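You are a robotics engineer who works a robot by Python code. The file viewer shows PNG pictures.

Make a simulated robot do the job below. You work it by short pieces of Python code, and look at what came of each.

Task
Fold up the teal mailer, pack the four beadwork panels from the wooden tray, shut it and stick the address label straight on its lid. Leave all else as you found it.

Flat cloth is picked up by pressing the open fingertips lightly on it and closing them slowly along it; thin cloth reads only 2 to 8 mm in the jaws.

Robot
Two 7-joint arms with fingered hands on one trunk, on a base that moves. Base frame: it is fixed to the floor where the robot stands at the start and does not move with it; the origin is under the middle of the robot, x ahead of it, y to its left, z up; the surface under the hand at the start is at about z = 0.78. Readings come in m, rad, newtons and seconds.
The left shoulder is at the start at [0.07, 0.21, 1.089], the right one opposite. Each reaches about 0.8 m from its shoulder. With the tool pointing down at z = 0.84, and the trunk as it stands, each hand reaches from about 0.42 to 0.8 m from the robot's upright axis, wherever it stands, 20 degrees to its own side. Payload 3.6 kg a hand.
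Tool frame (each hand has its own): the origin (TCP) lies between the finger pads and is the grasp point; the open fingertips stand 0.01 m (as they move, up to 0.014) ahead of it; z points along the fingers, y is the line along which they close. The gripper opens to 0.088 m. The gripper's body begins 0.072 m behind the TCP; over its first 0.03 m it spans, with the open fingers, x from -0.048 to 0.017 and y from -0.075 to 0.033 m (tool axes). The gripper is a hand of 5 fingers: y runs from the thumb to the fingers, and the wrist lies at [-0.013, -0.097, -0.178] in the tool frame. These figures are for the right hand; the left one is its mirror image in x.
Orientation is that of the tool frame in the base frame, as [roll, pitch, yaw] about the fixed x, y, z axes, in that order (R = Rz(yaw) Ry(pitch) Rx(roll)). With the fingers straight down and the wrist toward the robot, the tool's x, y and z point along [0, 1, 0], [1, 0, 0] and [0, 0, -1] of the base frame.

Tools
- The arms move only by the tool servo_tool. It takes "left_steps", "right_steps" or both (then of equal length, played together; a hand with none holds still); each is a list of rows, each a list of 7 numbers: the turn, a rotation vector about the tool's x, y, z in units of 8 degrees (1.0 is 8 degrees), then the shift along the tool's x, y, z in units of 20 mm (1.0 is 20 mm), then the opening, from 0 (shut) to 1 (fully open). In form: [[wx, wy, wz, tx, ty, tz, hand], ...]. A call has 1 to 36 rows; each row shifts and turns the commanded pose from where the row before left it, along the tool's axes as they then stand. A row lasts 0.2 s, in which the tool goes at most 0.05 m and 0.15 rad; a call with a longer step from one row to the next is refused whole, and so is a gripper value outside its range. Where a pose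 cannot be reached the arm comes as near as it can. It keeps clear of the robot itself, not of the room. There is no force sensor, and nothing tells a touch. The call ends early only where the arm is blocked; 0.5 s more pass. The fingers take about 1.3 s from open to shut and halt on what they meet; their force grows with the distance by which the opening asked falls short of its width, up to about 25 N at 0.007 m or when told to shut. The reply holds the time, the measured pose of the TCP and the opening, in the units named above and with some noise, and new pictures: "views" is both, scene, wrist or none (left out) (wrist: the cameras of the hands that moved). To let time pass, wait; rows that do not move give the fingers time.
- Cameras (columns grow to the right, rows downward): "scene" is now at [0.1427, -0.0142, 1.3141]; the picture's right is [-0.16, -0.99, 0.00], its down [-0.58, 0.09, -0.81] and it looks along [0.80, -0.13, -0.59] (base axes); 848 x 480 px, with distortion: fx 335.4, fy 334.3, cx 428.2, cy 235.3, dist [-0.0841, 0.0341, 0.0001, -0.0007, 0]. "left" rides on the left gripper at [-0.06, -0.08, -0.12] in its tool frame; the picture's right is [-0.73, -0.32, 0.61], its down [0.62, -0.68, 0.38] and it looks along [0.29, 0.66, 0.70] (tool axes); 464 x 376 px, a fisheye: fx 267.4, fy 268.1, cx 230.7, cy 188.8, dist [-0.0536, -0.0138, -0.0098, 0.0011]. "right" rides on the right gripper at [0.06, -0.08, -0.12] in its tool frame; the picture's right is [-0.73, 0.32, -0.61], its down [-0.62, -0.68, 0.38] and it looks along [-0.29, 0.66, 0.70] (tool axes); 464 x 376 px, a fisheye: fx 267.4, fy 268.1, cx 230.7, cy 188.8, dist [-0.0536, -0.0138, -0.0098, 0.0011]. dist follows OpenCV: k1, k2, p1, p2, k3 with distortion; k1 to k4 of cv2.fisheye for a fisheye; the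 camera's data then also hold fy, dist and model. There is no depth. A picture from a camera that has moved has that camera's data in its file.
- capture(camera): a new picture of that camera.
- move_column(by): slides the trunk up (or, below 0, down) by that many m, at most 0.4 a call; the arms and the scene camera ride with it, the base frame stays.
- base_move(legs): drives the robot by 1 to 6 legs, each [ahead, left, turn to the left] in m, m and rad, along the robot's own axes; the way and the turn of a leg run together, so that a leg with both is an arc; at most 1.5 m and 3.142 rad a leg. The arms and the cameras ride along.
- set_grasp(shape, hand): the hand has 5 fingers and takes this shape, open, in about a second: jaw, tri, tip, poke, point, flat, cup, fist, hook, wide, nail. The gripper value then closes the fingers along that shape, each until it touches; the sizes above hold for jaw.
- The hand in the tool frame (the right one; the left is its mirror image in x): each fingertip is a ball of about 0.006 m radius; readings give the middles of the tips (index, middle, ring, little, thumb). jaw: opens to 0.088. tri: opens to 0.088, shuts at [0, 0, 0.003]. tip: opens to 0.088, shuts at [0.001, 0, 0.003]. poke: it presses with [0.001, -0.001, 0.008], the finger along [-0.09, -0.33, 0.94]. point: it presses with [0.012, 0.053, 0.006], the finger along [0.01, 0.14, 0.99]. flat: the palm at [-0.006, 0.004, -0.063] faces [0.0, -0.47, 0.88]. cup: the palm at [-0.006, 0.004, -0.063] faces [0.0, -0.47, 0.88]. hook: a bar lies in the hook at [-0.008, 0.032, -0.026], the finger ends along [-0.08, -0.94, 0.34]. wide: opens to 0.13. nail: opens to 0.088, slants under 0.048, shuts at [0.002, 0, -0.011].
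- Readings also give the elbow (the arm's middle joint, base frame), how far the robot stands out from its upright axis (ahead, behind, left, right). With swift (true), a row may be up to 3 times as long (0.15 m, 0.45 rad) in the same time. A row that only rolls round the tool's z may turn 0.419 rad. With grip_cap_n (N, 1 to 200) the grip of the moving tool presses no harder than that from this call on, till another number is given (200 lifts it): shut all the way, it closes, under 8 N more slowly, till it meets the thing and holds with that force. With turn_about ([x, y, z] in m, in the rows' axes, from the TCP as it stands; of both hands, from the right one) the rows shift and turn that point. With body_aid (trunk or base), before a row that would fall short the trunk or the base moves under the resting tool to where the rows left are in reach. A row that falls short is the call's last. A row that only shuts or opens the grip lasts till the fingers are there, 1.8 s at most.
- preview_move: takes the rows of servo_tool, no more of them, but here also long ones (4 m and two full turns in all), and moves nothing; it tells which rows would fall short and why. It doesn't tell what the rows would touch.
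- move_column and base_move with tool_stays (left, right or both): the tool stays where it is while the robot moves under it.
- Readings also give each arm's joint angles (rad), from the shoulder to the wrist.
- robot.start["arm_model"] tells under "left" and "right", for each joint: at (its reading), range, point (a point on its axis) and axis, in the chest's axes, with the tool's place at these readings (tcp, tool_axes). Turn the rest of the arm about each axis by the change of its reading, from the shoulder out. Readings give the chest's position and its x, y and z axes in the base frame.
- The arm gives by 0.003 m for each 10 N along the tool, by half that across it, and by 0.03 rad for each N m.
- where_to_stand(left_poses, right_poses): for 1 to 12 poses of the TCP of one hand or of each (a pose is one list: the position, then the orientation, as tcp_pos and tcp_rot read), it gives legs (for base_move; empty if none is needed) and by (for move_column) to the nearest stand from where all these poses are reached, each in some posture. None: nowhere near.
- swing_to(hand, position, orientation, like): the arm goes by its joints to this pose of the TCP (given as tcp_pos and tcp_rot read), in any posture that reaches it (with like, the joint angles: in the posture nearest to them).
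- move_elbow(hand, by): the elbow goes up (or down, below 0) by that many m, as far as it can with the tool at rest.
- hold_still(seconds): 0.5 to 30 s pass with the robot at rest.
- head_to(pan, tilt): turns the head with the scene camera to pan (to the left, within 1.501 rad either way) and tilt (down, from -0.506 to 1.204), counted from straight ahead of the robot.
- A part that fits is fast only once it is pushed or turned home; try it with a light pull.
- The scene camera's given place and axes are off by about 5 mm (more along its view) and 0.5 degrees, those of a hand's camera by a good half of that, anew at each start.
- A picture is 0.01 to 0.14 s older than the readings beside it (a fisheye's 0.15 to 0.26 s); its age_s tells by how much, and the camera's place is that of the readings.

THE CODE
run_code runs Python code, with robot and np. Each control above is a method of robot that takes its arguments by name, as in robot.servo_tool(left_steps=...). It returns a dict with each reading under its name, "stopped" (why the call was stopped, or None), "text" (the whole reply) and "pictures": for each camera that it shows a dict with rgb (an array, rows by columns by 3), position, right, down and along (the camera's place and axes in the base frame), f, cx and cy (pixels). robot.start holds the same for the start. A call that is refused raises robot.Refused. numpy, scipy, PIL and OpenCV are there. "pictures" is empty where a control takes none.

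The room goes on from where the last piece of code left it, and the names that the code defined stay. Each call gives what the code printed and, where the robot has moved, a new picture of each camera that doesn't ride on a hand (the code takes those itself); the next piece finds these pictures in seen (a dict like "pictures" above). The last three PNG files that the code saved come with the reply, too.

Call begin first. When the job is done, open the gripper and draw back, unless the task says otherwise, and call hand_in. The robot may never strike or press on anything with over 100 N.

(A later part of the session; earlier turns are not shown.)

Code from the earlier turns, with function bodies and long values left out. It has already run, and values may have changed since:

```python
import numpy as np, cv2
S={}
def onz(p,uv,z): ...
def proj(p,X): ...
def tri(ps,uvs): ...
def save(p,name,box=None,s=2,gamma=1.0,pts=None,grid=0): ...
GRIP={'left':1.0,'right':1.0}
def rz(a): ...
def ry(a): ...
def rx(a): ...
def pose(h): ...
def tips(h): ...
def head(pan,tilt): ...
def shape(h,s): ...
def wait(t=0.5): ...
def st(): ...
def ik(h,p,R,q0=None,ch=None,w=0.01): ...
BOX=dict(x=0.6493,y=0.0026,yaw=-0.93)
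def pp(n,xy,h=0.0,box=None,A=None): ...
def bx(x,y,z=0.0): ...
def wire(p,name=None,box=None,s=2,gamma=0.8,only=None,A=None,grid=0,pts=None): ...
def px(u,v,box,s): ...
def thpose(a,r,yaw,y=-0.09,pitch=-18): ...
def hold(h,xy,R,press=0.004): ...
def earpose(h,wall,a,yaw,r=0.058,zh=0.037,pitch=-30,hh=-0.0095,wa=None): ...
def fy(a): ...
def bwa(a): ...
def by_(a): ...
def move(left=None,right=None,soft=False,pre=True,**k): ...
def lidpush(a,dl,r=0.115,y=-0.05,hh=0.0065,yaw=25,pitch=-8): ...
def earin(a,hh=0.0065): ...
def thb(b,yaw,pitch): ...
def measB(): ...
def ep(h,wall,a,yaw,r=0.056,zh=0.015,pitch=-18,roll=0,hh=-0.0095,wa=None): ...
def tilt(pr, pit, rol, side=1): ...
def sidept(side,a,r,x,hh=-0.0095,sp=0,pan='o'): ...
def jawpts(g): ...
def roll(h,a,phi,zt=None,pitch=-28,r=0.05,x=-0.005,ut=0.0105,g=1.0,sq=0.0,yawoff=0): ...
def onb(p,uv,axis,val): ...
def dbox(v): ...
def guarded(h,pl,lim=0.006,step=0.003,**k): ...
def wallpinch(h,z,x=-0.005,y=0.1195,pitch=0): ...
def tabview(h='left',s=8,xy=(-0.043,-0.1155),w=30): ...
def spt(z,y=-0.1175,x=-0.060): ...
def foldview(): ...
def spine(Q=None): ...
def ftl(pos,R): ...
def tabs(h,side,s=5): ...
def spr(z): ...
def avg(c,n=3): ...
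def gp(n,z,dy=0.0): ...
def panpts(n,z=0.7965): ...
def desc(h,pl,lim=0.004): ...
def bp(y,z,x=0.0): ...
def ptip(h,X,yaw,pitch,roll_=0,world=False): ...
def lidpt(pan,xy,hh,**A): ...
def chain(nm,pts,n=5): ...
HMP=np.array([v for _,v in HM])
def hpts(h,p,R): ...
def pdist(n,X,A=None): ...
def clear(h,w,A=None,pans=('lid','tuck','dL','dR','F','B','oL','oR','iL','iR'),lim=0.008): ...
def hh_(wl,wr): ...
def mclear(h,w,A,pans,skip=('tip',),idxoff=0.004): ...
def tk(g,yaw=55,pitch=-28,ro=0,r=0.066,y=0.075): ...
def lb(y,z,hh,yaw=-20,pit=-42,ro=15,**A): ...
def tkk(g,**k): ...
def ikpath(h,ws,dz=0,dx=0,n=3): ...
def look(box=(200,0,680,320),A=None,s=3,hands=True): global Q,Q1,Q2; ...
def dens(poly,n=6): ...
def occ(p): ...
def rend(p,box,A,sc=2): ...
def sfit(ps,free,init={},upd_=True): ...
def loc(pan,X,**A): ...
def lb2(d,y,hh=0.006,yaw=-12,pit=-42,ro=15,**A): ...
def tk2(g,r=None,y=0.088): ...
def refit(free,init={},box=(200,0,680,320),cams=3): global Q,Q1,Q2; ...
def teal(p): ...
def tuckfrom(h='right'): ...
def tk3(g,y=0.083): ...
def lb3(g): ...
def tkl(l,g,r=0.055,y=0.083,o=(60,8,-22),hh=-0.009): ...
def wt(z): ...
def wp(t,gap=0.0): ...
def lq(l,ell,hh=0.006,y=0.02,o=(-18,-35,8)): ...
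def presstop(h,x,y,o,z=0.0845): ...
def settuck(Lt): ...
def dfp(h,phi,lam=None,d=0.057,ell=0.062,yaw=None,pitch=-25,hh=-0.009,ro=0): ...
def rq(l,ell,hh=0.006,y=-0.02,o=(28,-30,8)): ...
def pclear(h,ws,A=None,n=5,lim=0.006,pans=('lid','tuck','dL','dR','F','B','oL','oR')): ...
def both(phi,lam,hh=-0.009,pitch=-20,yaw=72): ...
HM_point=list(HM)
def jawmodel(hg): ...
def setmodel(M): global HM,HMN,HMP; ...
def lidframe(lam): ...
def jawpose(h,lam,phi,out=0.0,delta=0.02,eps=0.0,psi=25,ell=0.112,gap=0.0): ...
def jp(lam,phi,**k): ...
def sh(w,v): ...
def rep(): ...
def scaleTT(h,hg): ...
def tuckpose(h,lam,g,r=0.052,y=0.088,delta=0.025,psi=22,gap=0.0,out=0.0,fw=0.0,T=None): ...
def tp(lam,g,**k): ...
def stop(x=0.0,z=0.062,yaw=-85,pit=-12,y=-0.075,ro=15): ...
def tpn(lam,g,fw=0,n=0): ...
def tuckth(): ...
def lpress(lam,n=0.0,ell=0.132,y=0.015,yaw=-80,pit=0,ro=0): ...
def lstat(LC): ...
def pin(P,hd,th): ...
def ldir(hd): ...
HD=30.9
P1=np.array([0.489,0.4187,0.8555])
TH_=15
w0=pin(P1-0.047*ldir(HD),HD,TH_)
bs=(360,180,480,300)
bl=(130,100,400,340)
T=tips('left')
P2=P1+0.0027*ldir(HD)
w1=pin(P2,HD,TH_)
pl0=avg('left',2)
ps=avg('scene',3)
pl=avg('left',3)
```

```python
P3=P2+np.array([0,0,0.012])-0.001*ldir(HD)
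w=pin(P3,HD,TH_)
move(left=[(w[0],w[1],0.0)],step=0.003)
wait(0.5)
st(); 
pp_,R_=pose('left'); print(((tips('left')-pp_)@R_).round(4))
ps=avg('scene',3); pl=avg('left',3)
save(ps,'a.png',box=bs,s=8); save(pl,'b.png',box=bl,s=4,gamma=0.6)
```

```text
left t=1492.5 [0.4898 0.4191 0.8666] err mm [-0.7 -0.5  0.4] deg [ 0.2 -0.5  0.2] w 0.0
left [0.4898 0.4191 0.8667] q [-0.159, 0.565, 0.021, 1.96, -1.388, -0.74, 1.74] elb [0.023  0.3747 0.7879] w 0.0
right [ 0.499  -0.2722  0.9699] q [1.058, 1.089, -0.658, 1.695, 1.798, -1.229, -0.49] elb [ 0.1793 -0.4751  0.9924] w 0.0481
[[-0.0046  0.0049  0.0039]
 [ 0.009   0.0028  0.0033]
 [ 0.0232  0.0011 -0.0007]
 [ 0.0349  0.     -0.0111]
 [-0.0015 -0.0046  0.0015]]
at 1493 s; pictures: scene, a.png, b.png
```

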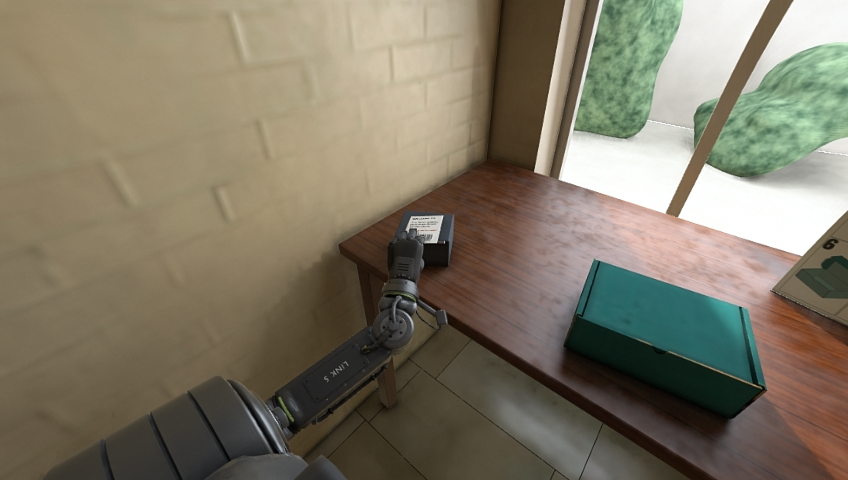

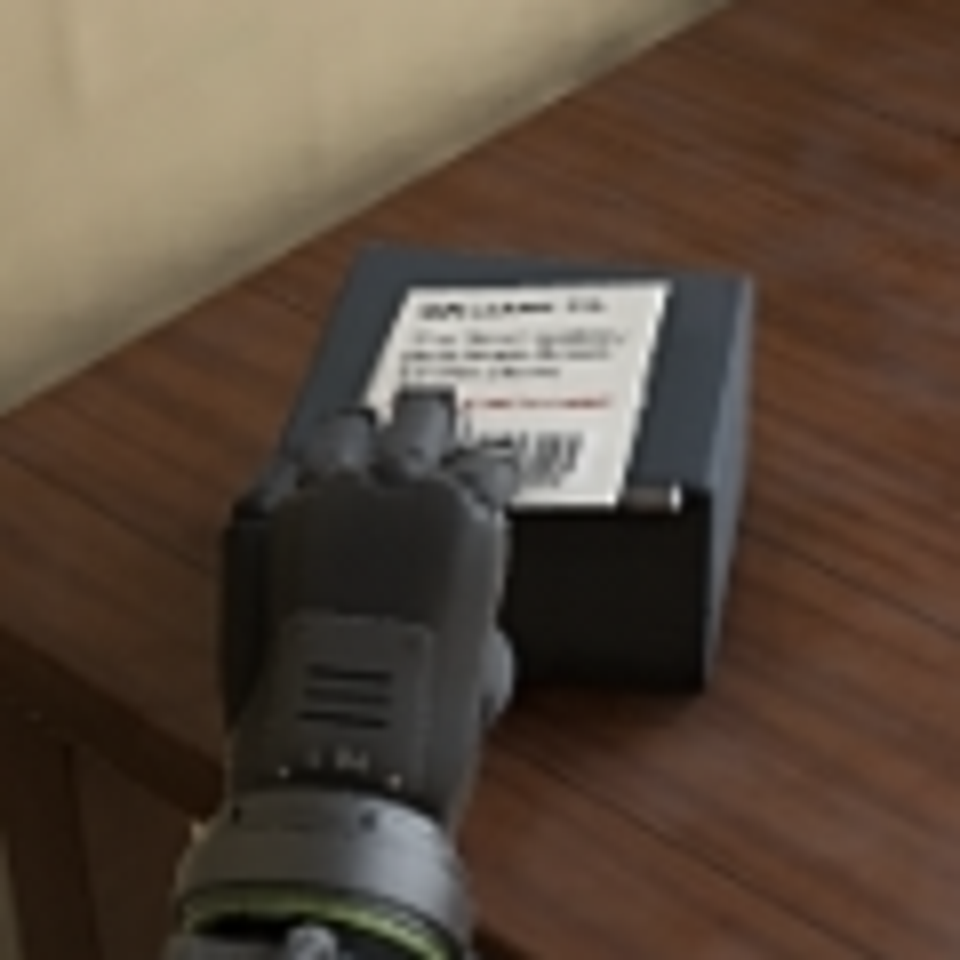

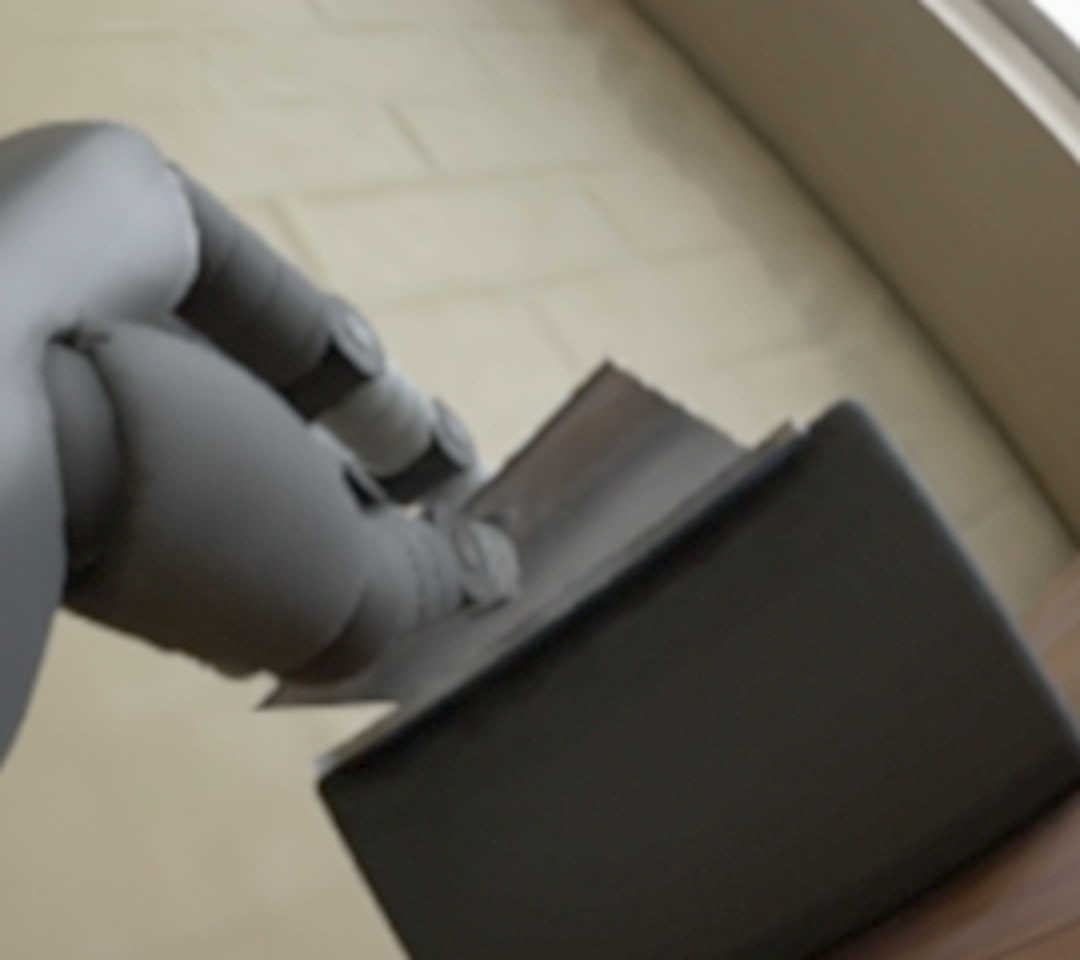

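```python
P3=P2+np.array([0,0,0.04])-0.003*ldir(HD)
w=pin(P3,HD,TH_)
move(left=[(w[0],w[1],0.0)],step=0.004)
wait(0.5)
ps1=avg('scene',3); pl1=avg('left',3)
save(ps1,'a.png',box=(360,160,480,280),s=8); save(pl1,'b.png',box=bl,s=4,gamma=0.6)
pp_,R_=pose('left'); print(((tips('left')-pp_)@R_).round(4))
```

```text
left t=1495.0 [0.4879 0.4191 0.894 ] err mm [-0.9  0.6 -0.2] deg [ 0.1 -0.4  0.1] w 0.0
[[-0.0066  0.004   0.0039]
 [ 0.0083  0.0031  0.0031]
 [ 0.0232  0.0011 -0.0007]
 [ 0.0349  0.     -0.0111]
 [-0.0015 -0.0046  0.0015]]
at 1495 s; pictures: scene, a.png, b.png
```

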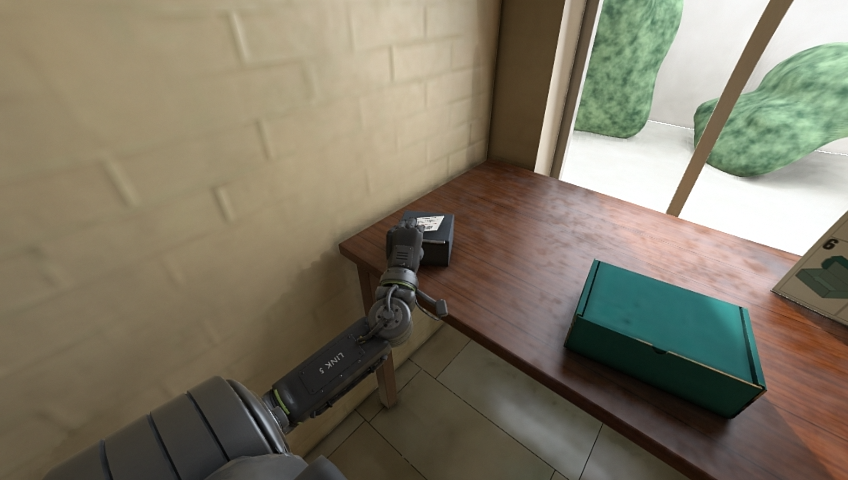

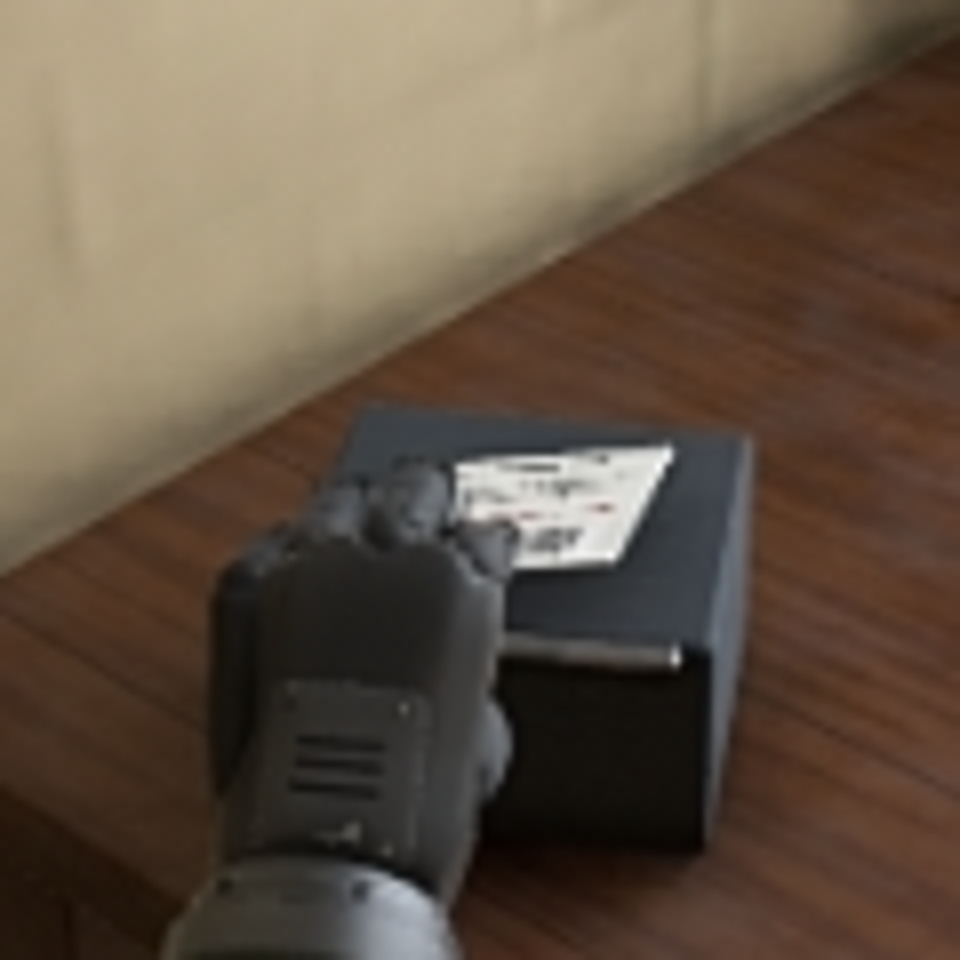

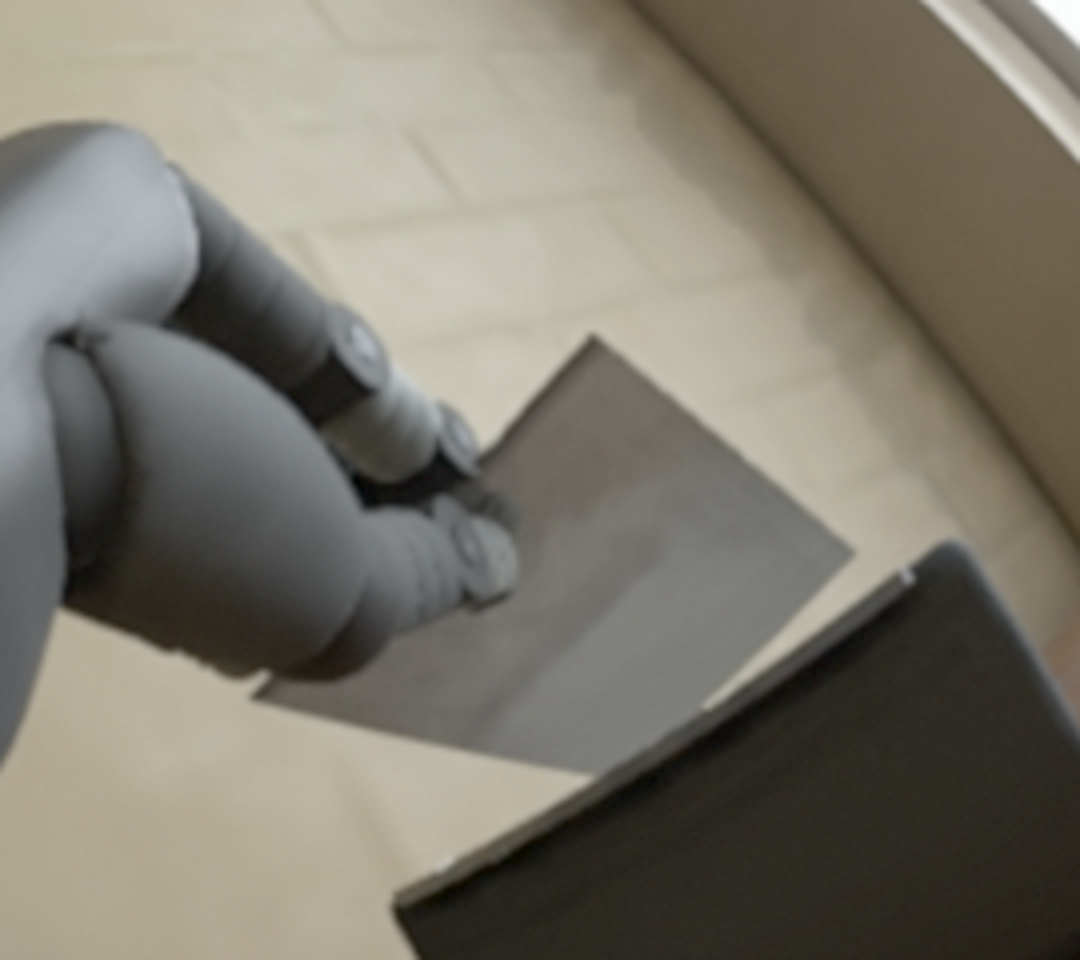

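```python
P3=P2+np.array([0,0,0.085])-0.003*ldir(HD)
w=pin(P3,HD,8)
move(left=[(w[0],w[1],0.0)],step=0.005)
wait(0.5)
ps1=avg('scene',3); pl1=avg('left',3)
bs1=(360,140,480,260)
save(ps1,'a.png',box=bs1,s=8); save(pl1,'b.png',box=bl,s=4,gamma=0.6)
pp_,R_=pose('left'); print(((tips('left')-pp_)@R_).round(4)); st()
```

```text
left t=1498.0 [0.488  0.4193 0.9395] err mm [-0.7  0.7  0.3] deg [-0.  -0.4  0.3] w 0.0
[[-0.0052  0.0043  0.004 ]
 [ 0.0083  0.0031  0.0031]
 [ 0.0233 -0.0002 -0.0013]
 [ 0.0349 -0.     -0.0111]
 [-0.0011 -0.0026  0.0016]]
left [0.488  0.4195 0.9399] q [-0.11, 0.604, 0.07, 2.059, -1.332, -0.735, 1.648] elb [0.0367 0.3865 0.7979] w 0.0
right [ 0.499  -0.2721  0.9699] q [1.058, 1.089, -0.658, 1.695, 1.798, -1.229, -0.49] elb [ 0.1793 -0.4751  0.9924] w 0.0481
at 1498 s; pictures: scene, a.png, b.png
```

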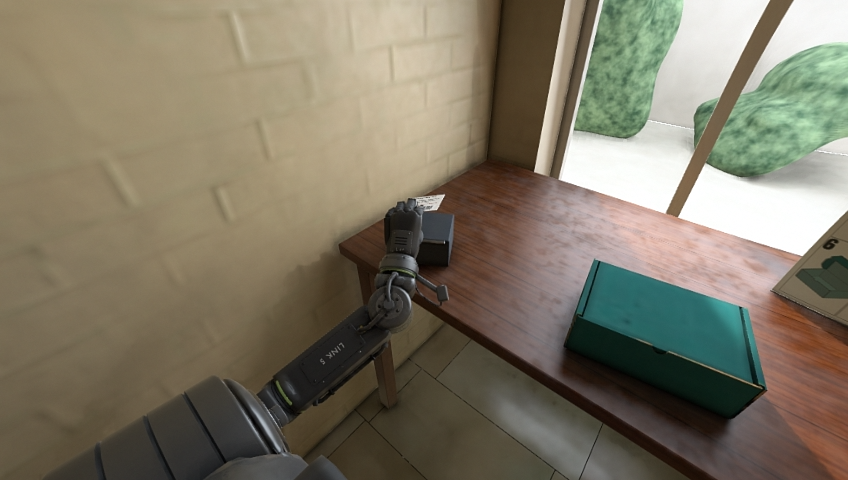

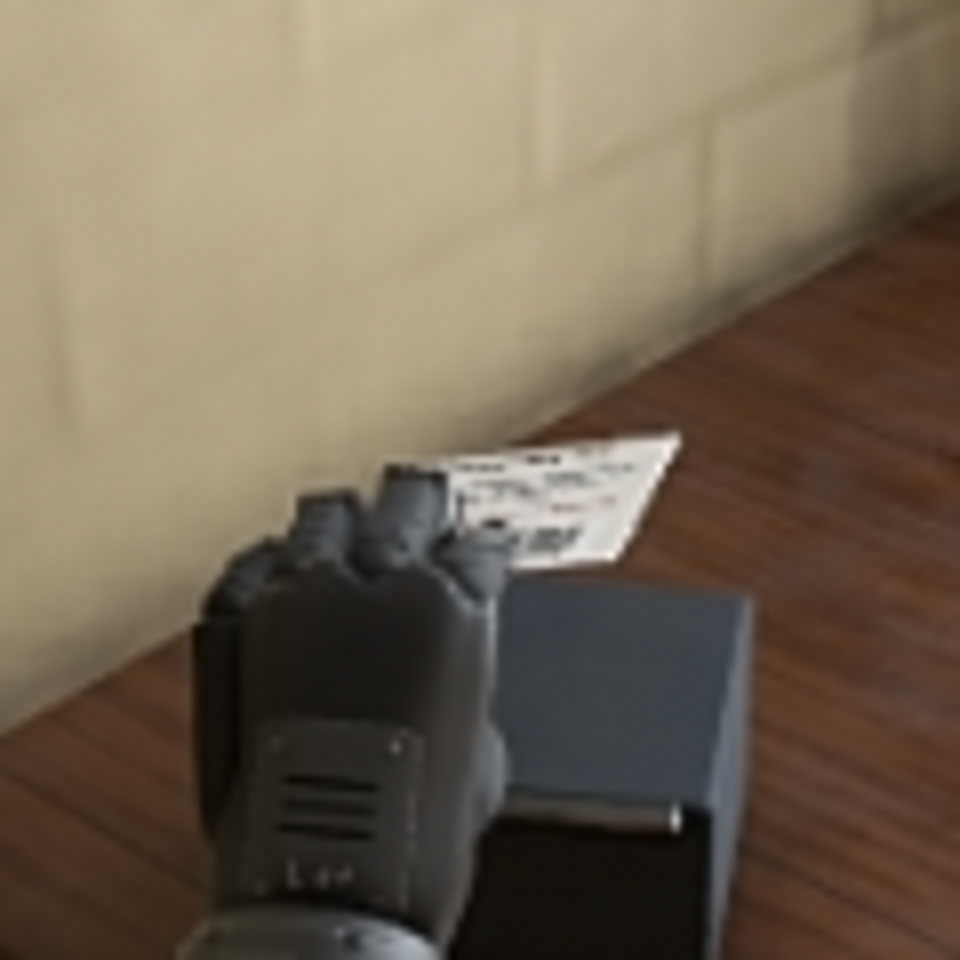

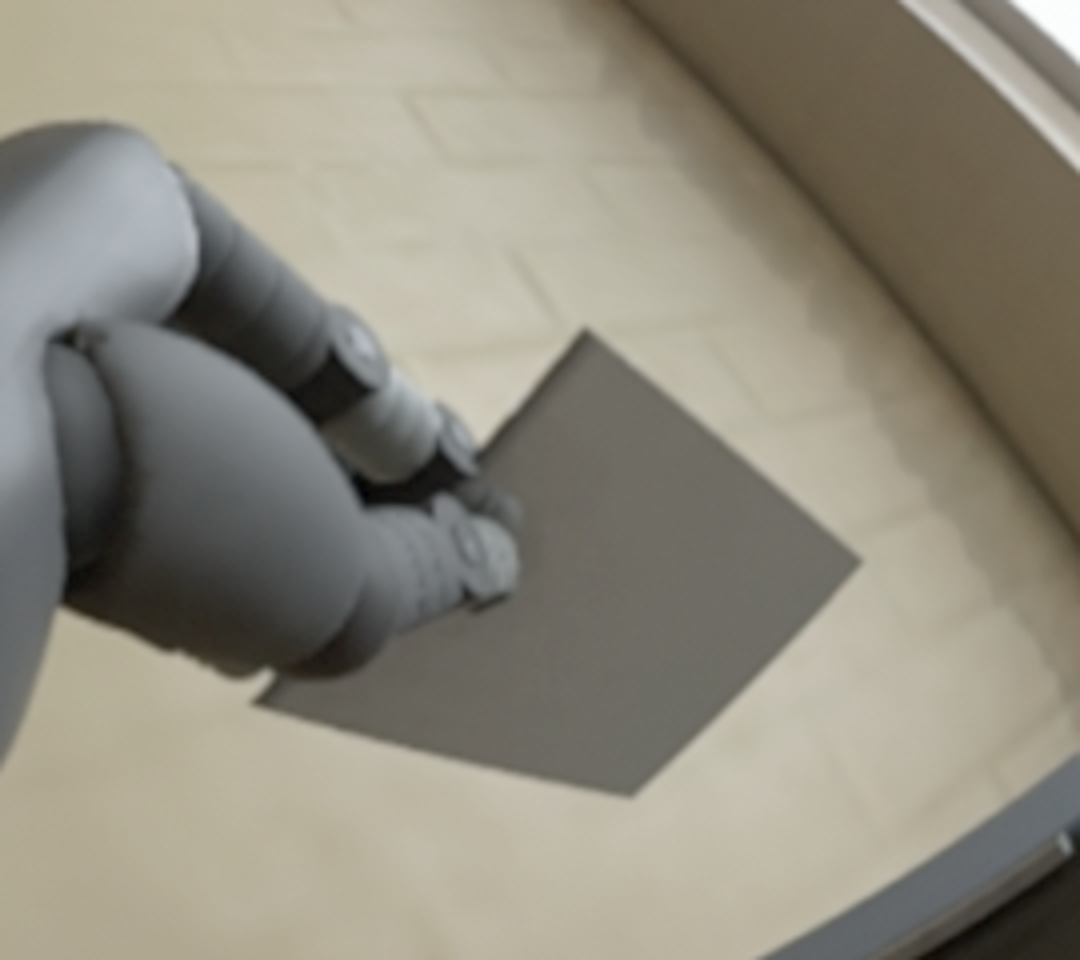

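```python
from scipy.optimize import least_squares
from scipy.spatial.transform import Rotation as Ro
LL,LW=0.116,0.078
def lcorn(x,L=None,Wd=None):
    L=L or LL; Wd=Wd or LW
    R=rz(x[3])@ry(x[4])@rx(x[5])
    return np.array(x[:3])+np.array([[L/2,Wd/2,0],[L/2,-Wd/2,0],[-L/2,-Wd/2,0],[-L/2,Wd/2,0]])@R.T
def lfit(obs,x0,size=False):
    def res(x):
        C=lcorn(x[:6],*(x[6:8] if size else (None,None))); r=[]
        for p,d,wt in obs:
            for i,uv in d.items(): r+=list(wt*(np.ravel(proj(p,C[i:i+1]))[:2]-np.ravel(uv)))
        return np.array(r)
    s=least_squares(res,list(x0)+([LL,LW] if size else []),x_scale=[0.001]*3+[1]*3+([0.001]*2 if size else []))
    print('fit',np.round(s.x,4),'res',np.round(s.fun,1)); return s.x
dl={0:px(633,797,bl,4),1:px(862,562,bl,4),2:px(587,328,bl,4),3:px(251,703,bl,4)}
ds={1:px(683,432,bs1,8),2:px(617,562,bs1,8)}
x=lfit([(pl1,dl,1)],[0.53,0.44,0.92,31,20,10])
x2=lfit([(pl1,dl,1),(ps1,ds,1)],x)
x3=lfit([(pl1,dl,1),(ps1,ds,1)],x,True)
pp_,R_=pose('left'); print(((lcorn(x)-pp_)@R_).round(4))
```

```text
fit [  0.5354   0.4489   0.9291  28.5071  13.6849 -12.0228] res [-0.7  0.3  0.5 -0.3 -0.2  0.   0.4 -0. ]
fit [  0.5333   0.4464   0.9278  28.43    13.1699 -11.0854] res [-0.8  0.1  1.9 -0.4  0.8 -0.1 -1.2  0.7 -0.1 -1.5 -0.9 -1.7]
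fit [  0.5299   0.4422   0.9264  29.0187  12.8629 -12.0899   0.1134   0.0739] res [-0.1 -0.1  0.4 -0.   0.2 -0.3  0.1  0.1 -0.9 -0.  -1.   0. ]
[[ 0.0364 -0.017   0.1153]
 [-0.04   -0.0016  0.1135]
 [-0.035   0.0106 -0.0017]
 [ 0.0415 -0.0049  0.    ]]
at 1498 s; pictures: none, as the robot has not moved
```

```python
LL,LW=0.1145,0.0755
x=lfit([(pl1,dl,1),(ps1,ds,0.7)],x)
pp_,R_=pose('left')
RL_t=R_.T@(rz(x[3])@ry(x[4])@rx(x[5])); cL_t=R_.T@(x[:3]-pp_)
print(cL_t, ((lcorn(x)-pp_)@R_).round(4))
ZL=0.866
def place(pitch,h=0.0,dx=0,dy=0,dyaw=0,roll=0):
    # label far edge on lid (raised by h), label pitched nose-down
    RL=rz(BOX['yaw']+dyaw)@ry(pitch)@rx(roll)
    far=bx(LL/2+dx,dy,0); far[2]=ZL+h
    c=far-RL@np.array([LL/2,0,0])
    R=RL@RL_t.T
    return (c-R@cL_t,R)
setmodel(jawmodel(0.005))
for pit in (12,15,18,22,26,30):
    w=place(pit); print(pit,w[0].round(4),clear('left',w,lim=0.02))
wa=pin((0.52,0.25,0.96),20,10)
ikpath('left',[wa,place(18,0.05),place(18,0)])
print(bx(0,0,0),pp('lid',(0.1635+0.08,0),0))
```

```text
fit [  0.5316   0.4442   0.9272  28.8105  13.0458 -11.8387] res [-0.4  0.   0.7 -0.1  0.2 -0.1 -0.2  0.3 -0.5 -0.6 -0.7 -0.7]
[-0.0013 -0.0059  0.0514] [[ 0.0335 -0.0187  0.1091]
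 [-0.0405 -0.0039  0.1076]
 [-0.0361  0.0069 -0.0063]
 [ 0.0379 -0.0079 -0.0048]]
12 [ 0.5482 -0.0215  0.8895] {'lid:tip': np.float64(12.6), 'lid:th': np.float64(-1.6), 'tuck:th': np.float64(-0.8), 'F:th': np.float64(-0.9), 'table': np.float64(-8.7)}
15 [ 0.5495 -0.0214  0.8951] {'lid:tip': np.float64(18.0), 'lid:th': np.float64(5.0), 'tuck:th': np.float64(5.9), 'F:th': np.float64(4.2), 'table': np.float64(6.8)}
18 [ 0.5512 -0.0211  0.9005] {'lid:th': np.float64(11.7), 'tuck:th': np.float64(12.9), 'F:th': np.float64(10.2)}
22 [ 0.5538 -0.0208  0.9077] {'F:th': np.float64(19.1)}
26 [ 0.557  -0.0204  0.9146] {}
30 [ 0.5605 -0.0199  0.9213] {}
left [ 0.13  0.41 -0.29  2.14 -1.23 -0.78  1.28] 0.0 max j6 -0.75
left [ 0.41 -0.03 -0.74  1.79 -1.37 -0.78  1.02] 0.0 max j6 -0.78
left [ 0.37  0.02 -0.78  1.69 -1.52 -0.81  1.24] 0.0 max j6 -0.79
[ 0.5968 -0.0143  0.783 ] [ 0.5969 -0.0143  0.8636]
at 1498 s; pictures: none, as the robot has not moved
```

```python
wb=place(20,0.04)
wa=pin((0.52,0.25,0.97),20,12)
print(pclear('left',[wa,wb],lim=0.02,n=10))
move(left=[(wa[0],wa[1],0.0),(wb[0],wb[1],0.0)],step=0.015)
head(0.05,0.7)
wait(0.5); st()
ps1=avg('scene',3); pl1=avg('left',3); pr1=avg('right',3)
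save(pl1,'b.png',box=bl,s=4,gamma=0.6); save(pr1,'c.png',s=2,gamma=0.8)
bs1=(330,110,570,290)
save(ps1,'a.png',box=bs1,s=6)
```

```text
{}
left t=1506.0 [ 0.5522 -0.0213  0.944 ] err mm [-0.2 -0.4 -0.1] deg [ 0.2 -0.1 -0. ] w 0.0
left [ 0.5521 -0.0205  0.9441] q [0.527, 0.098, -0.895, 1.805, -1.23, -0.977, 1.056] elb [0.2047 0.211  0.7921] w 0.0
right [ 0.5001 -0.2698  0.9694] q [1.058, 1.089, -0.658, 1.698, 1.798, -1.227, -0.489] elb [ 0.1793 -0.4751  0.9924] w 0.0481
at 1508 s; pictures: scene, b.png, c.png, a.png
```

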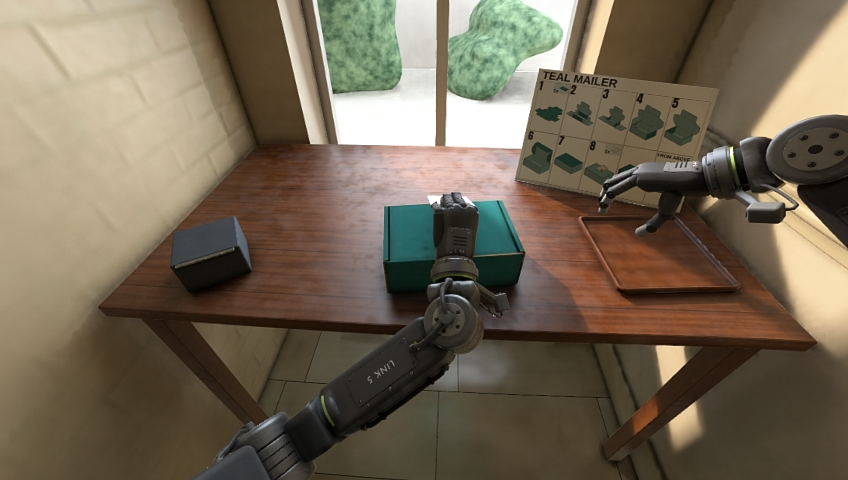

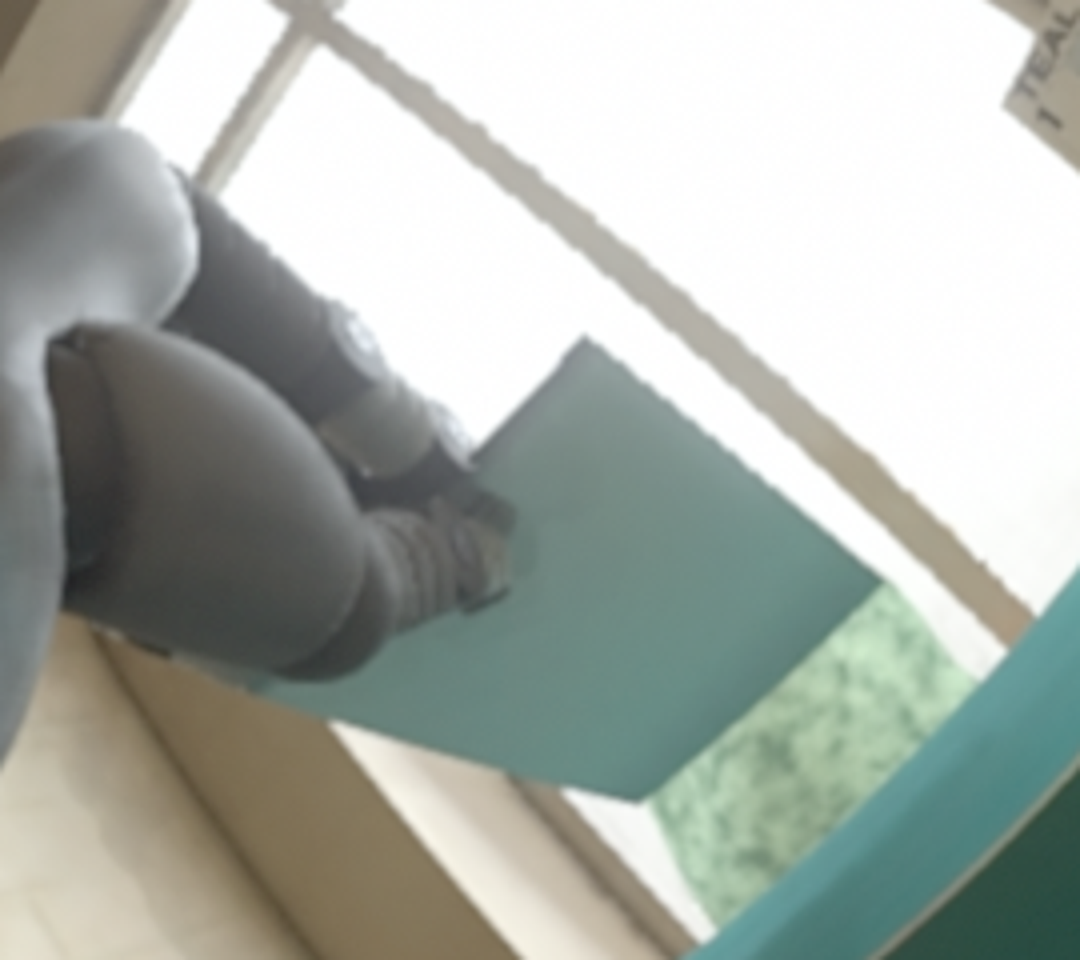

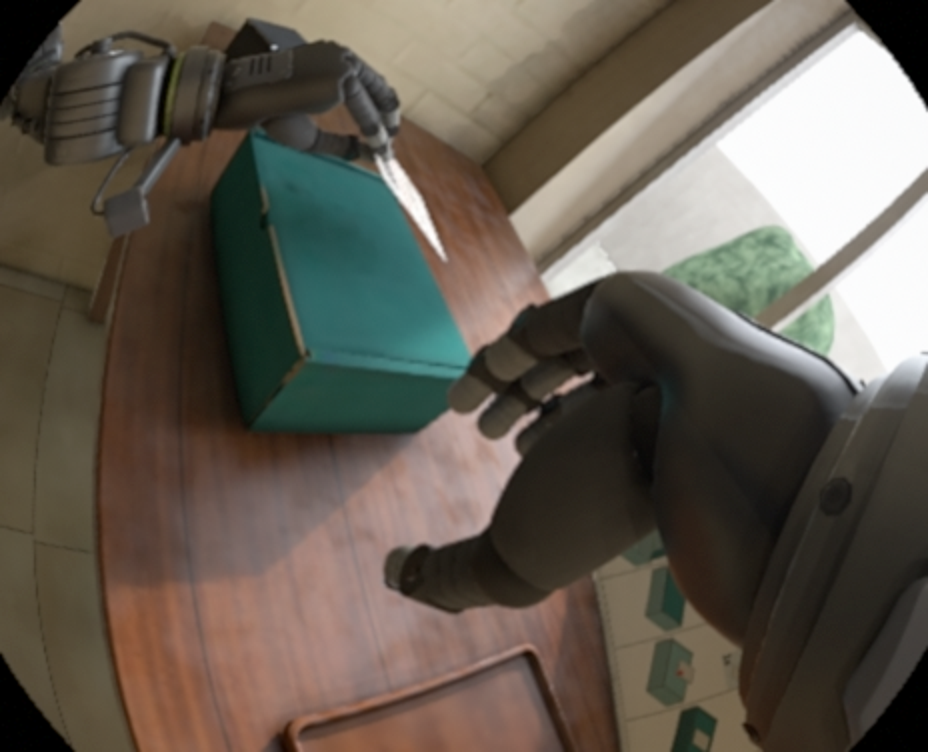

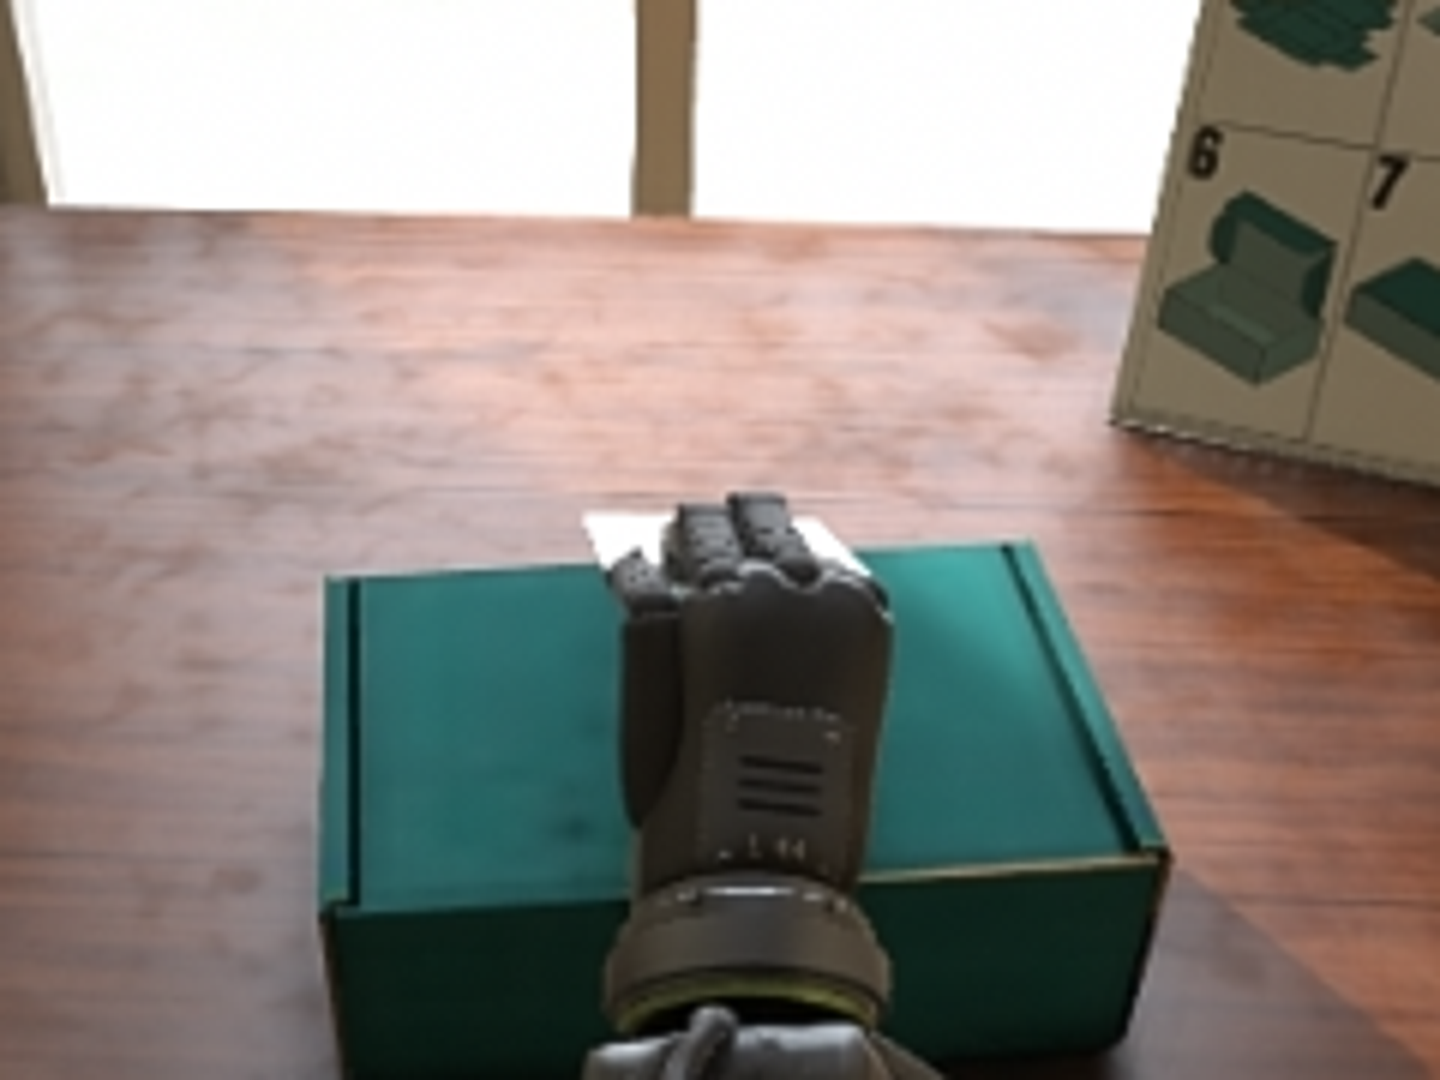

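```python
dl={0:px(640,803,bl,4),1:px(884,581,bl,4),2:px(585,336,bl,4),3:px(250,690,bl,4)}
ds={0:px(583,514,bs1,6),1:px(822,520,bs1,6)}
x=lfit([(pl1,dl,1)],[0.6,-0.014,0.925,7.4,20,0])
x=lfit([(pl1,dl,1),(ps1,ds,0.7)],x)
print(lcorn(x).round(4))
br=(160,50,250,150)
save(pr1,'c.png',box=br,s=9,pts=list(lcorn(x)))
print(onz(ps1,[px(u,v,bs1,6) for u,v in ((326,577),(1032,541),(1170,850),(322,908),(360,578),(1002,544),(1132,855),(358,908))],0.866).round(4))
wire(ps1,'a.png',box=bs1,s=6)
```

```text
fit [ 0.6005 -0.013   0.9253  6.9943 23.3192  3.1921] res [ 0.2  0.2 -0.2 -0.2  0.1  0.2 -0.2 -0.2]
fit [ 0.5991 -0.0136  0.9247  6.8344 23.2907  3.4329] res [ 0.5  0.3  0.7 -0.2  0.3 -0.1 -0.8  0.1 -0.1 -1.  -1.4 -1.2]
[[ 0.6478  0.0302  0.9042]
 [ 0.655  -0.0449  0.9   ]
 [ 0.5505 -0.0574  0.9453]
 [ 0.5433  0.0176  0.9494]]
[[ 0.6576  0.1192  0.866 ]
 [ 0.6895 -0.1268  0.866 ]
 [ 0.5311 -0.1483  0.866 ]
 [ 0.4974  0.0969  0.866 ]
 [ 0.6574  0.1073  0.866 ]
 [ 0.6871 -0.116   0.866 ]
 [ 0.5286 -0.1367  0.866 ]
 [ 0.4978  0.0867  0.866 ]]
at 1508 s; pictures: c.png, a.png
```

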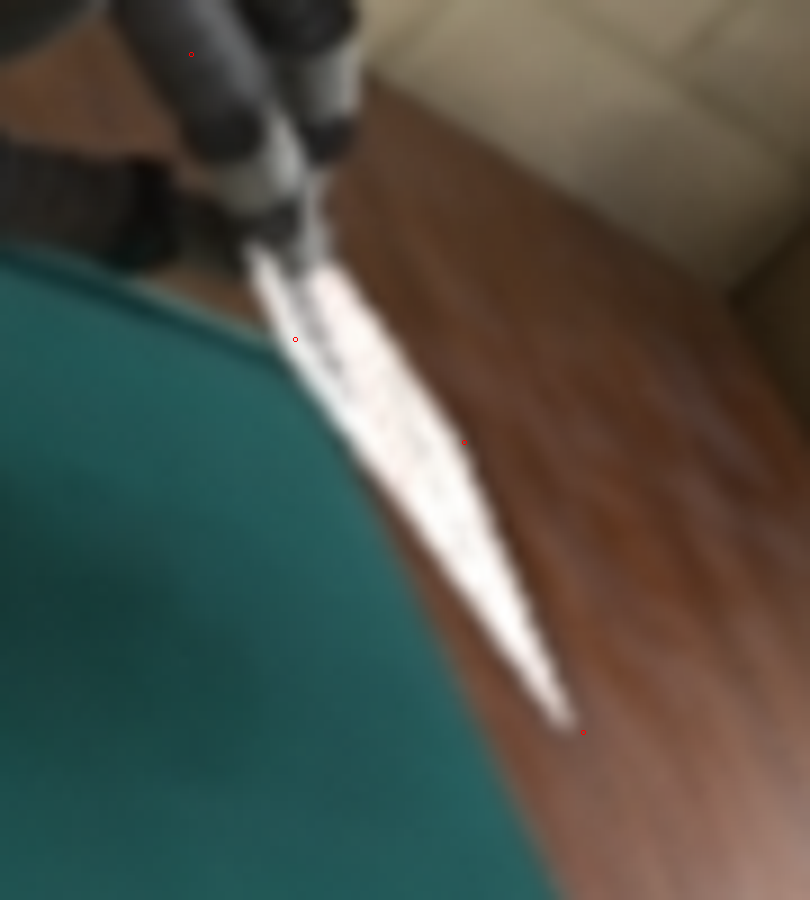

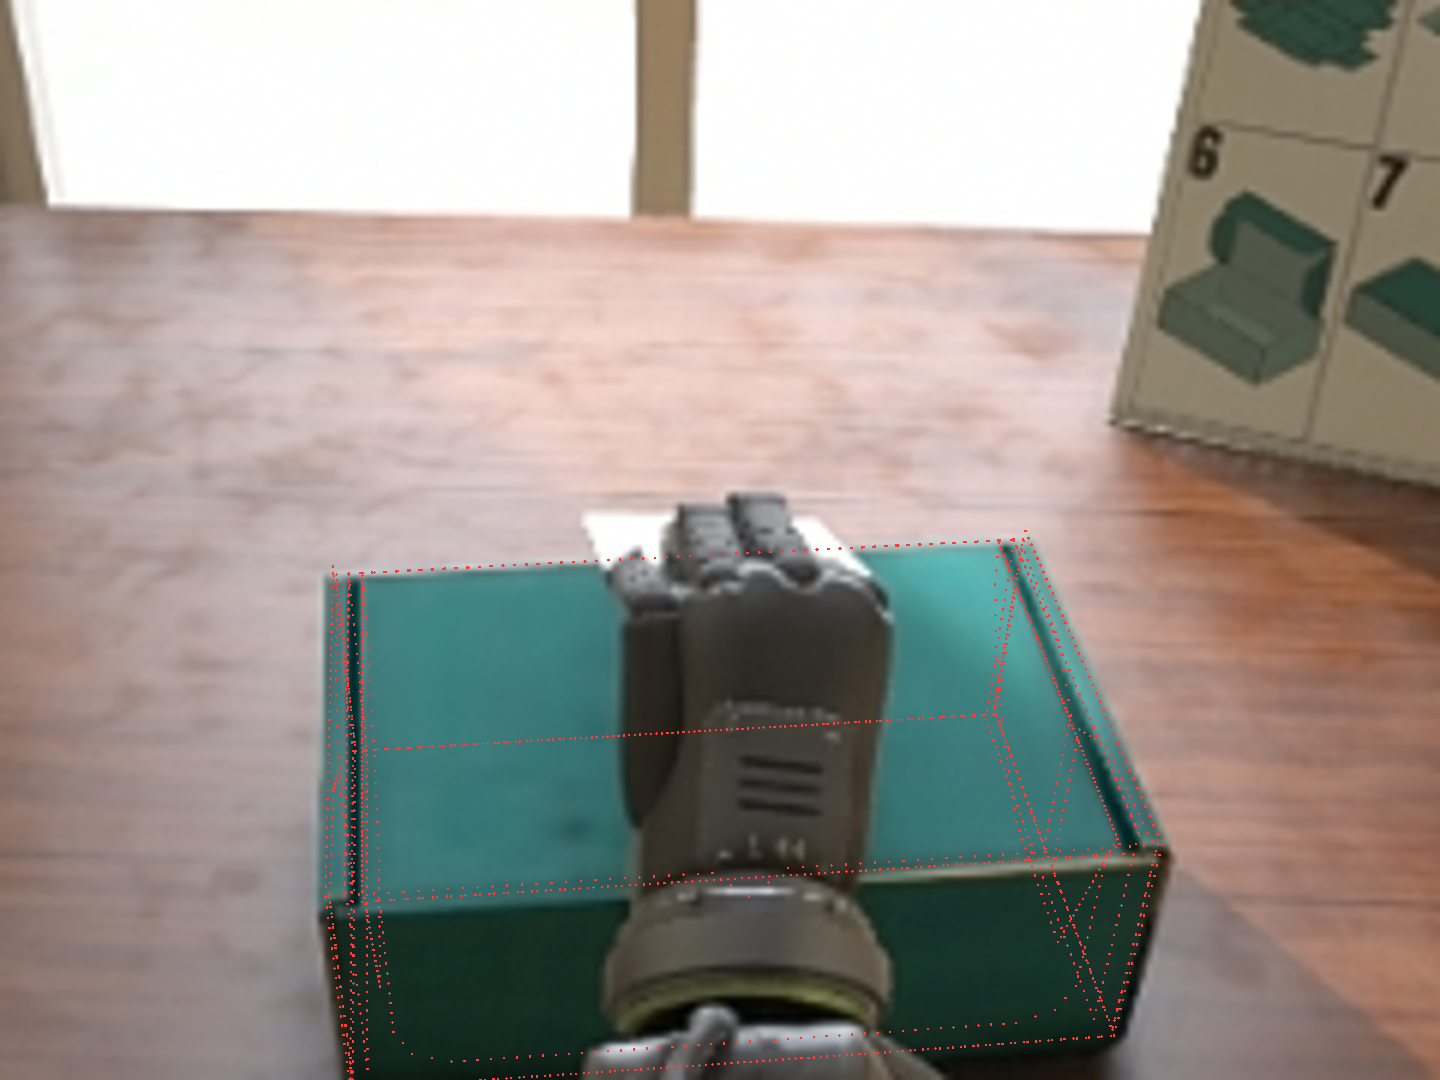

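```python
BOX.update(x=0.595,y=-0.0146,yaw=7.6)
def inhand(x):
    global RL_t,cL_t
    pp_,R_=pose('left')
    RL_t=R_.T@(rz(x[3])@ry(x[4])@rx(x[5])); cL_t=R_.T@(x[:3]-pp_)
inhand(x)
wl=place(21)
setmodel(jawmodel(0.012)); print(wl[0],clear('left',wl,lim=0.02))
XL=hpts('left',*wl); rL=HMP[:,3].copy()
setmodel(HM_point)
def hclear(wr):
    b=hpts('right',*wr); return round(1000*(np.linalg.norm(XL[:,None]-b[None],axis=2)-rL[:,None]-HMP[:,3][None]).min(),1)
Xp=bx(0.04,0,0); Xp[2]=0.866+0.006
for yaw in (45,55,65,75):
    for pit in (0,-10,-20,-30):
        w=ptip('right',Xp,yaw,pit,0,world=True)
        q,e=ik('right',w[0],w[1],q0=np.array(S['right_joint angles']))
        print(yaw,pit,np.round(q,2),round(e,4),hclear(w),{k:float(v) for k,v in clear('right',w,lim=0.012).items()})
```

```text
[ 0.5511 -0.0218  0.9041] {'lid:tip': np.float64(20.0), 'lid:th': np.float64(11.0), 'tuck:th': np.float64(12.3), 'F:th': np.float64(10.3)}
45 0 [ 1.3   0.35 -1.06  1.14  1.32 -1.21 -0.27] 0.0001 35.1 {'lid:tip': -2.3, 'lid:idx': 4.5}
45 -10 [ 1.19  0.43 -0.99  1.27  1.31 -1.04 -0.28] 0.0001 30.6 {'lid:tip': -2.3, 'lid:idx': 4.0, 'lid:th': 5.4}
45 -20 [ 1.07  0.48 -0.92  1.35  1.33 -0.87 -0.35] 0.0001 35.1 {'lid:fg': 6.6, 'lid:tip': -2.2, 'lid:idx': 3.4, 'lid:th': -3.7}
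45 -30 [ 0.95  0.49 -0.86  1.38  1.41 -0.7  -0.49] 0.0001 34.8 {'lid:fg': -4.6, 'lid:tip': -2.1, 'lid:idx': 2.5, 'lid:th': -9.6}
55 0 [ 1.34  0.29 -1.04  0.96  1.45 -1.25 -0.57] 0.0001 46.2 {'lid:tip': -2.3, 'lid:idx': 4.5}
55 -10 [ 1.23  0.37 -0.97  1.08  1.5  -1.11 -0.61] 0.0001 49.1 {'lid:tip': -2.3, 'lid:idx': 4.0, 'lid:th': 5.3}
55 -20 [ 1.12  0.41 -0.89  1.14  1.58 -0.98 -0.71] 0.0001 45.9 {'lid:fg': 6.3, 'lid:tip': -2.2, 'lid:idx': 3.3, 'lid:th': -3.9}
55 -30 [ 1.    0.42 -0.8   1.16  1.68 -0.87 -0.88] 0.0001 44.7 {'lid:fg': -4.9, 'lid:tip': -2.1, 'lid:idx': 2.5, 'lid:th': -9.4}
65 0 [ 1.39  0.18 -1.01  0.68  1.54 -1.33 -0.89] 0.0003 55.9 {'lid:tip': -2.3, 'lid:idx': 4.5}
65 -10 [ 1.29  0.26 -0.93  0.8   1.62 -1.24 -0.94] 0.0002 54.5 {'lid:tip': -2.3, 'lid:idx': 4.0, 'lid:th': 5.2}
65 -20 [ 1.19  0.3  -0.84  0.85  1.71 -1.15 -1.04] 0.0002 53.1 {'lid:fg': 6.1, 'lid:tip': -2.2, 'lid:idx': 3.3, 'lid:th': -4.0}
65 -30 [ 1.09  0.3  -0.74  0.85  1.81 -1.1  -1.18] 0.0002 53.4 {'lid:fg': -5.1, 'lid:tip': -2.1, 'lid:idx': 2.5, 'lid:th': -9.3, 'B:fg': 10.1}
75 0 [ 1.53 -0.01 -1.12  0.2   1.73 -1.4  -1.3 ] 0.0602 60.3 {'lid:tip': -2.3, 'lid:idx': 4.5}
75 -10 [ 1.46  0.03 -0.86  0.2   1.66 -1.4  -1.39] 0.0274 59.3 {'lid:tip': -2.3, 'lid:idx': 4.0, 'lid:th': 5.0}
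75 -20 [ 1.39  0.06 -0.76  0.21  1.75 -1.38 -1.48] 0.0213 59.4 {'lid:fg': 5.9, 'lid:tip': -2.2, 'lid:idx': 3.3, 'lid:th': -4.1, 'B:fg': 10.4}
75 -30 [ 1.33  0.08 -0.67  0.2   1.84 -1.37 -1.59] 0.0424 60.6 {'lid:fg': -5.3, 'lid:tip': -2.1, 'lid:idx': 2.5, 'lid:th': -9.1, 'B:fg': 2.7, 'iR:th': 10.6}
at 1508 s; pictures: none, as the robot has not moved
```

```python
shape('right','point')
print(GRIP)
pp_,R_=pose('right'); print(((tips('right')-pp_)@R_).round(4))
Xh=bx(0.045,-0.04,0); Xh[2]=0.95
wr=ptip('right',Xh,52,-3,0,world=True)
print(wr[0],pclear('right',[wr],lim=0.02)); ikpath('right',[wr])
wl=place(21,0.008)
move(left=[(wl[0],wl[1],0.0)],step=0.006)
move(right=[(wr[0],wr[1],GRIP['right'])],step=0.02)
wait(0.5); st(); print(tips('right')[0],Xh)
ps1=avg('scene',3); pl1=avg('left',3); pr1=avg('right',3)
save(pl1,'b.png',box=bl,s=4,gamma=0.9); save(pr1,'c.png',s=2,gamma=0.8)
save(ps1,'a.png',box=bs1,s=6)
```

```text
right point [[0.0124, 0.0548, -0.0002], [-0.0082, -0.0069, -0.0444], [-0.0207, -0.0083, -0.0488], [-0.0311, -0.0082, -0.05], [0.0149, 0.0275, -0.0226]]
{'left': 0.0, 'right': 1.0}
[[ 0.0124  0.0548 -0.0002]
 [-0.0082 -0.0069 -0.0444]
 [-0.0207 -0.0083 -0.0488]
 [-0.0311 -0.0082 -0.05  ]
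 [ 0.0149  0.0275 -0.0226]]
[ 0.6271 -0.1003  0.9462] {}
right [ 1.44  0.36 -0.97  0.96  1.49 -1.34 -0.54] 0.0001 max j6 -1.29
left t=1511.2 [ 0.5501 -0.0217  0.9109] err mm [-1.   0.2 -1.2] deg [ 0.2 -0.   0.1] w 0.0
right t=1513.9 [ 0.626  -0.0984  0.9442] err mm [-1.1  2.  -2. ] deg [ 0.1  0.4 -0.3] w 0.0807
left [ 0.5509 -0.021   0.9121] q [0.501, 0.096, -0.944, 1.7, -1.414, -1.031, 1.272] elb [0.1971 0.2102 0.7855] w 0.0
right [ 0.6261 -0.0991  0.9435] q [1.494, 0.4, -1.121, 0.995, 1.611, -1.262, -0.515] elb [ 0.3226 -0.3109  1.0372] w 0.0807
[ 0.6429 -0.0477  0.9462] [ 0.6449 -0.0483  0.95  ]
at 1514 s; pictures: scene, b.png, c.png, a.png
```

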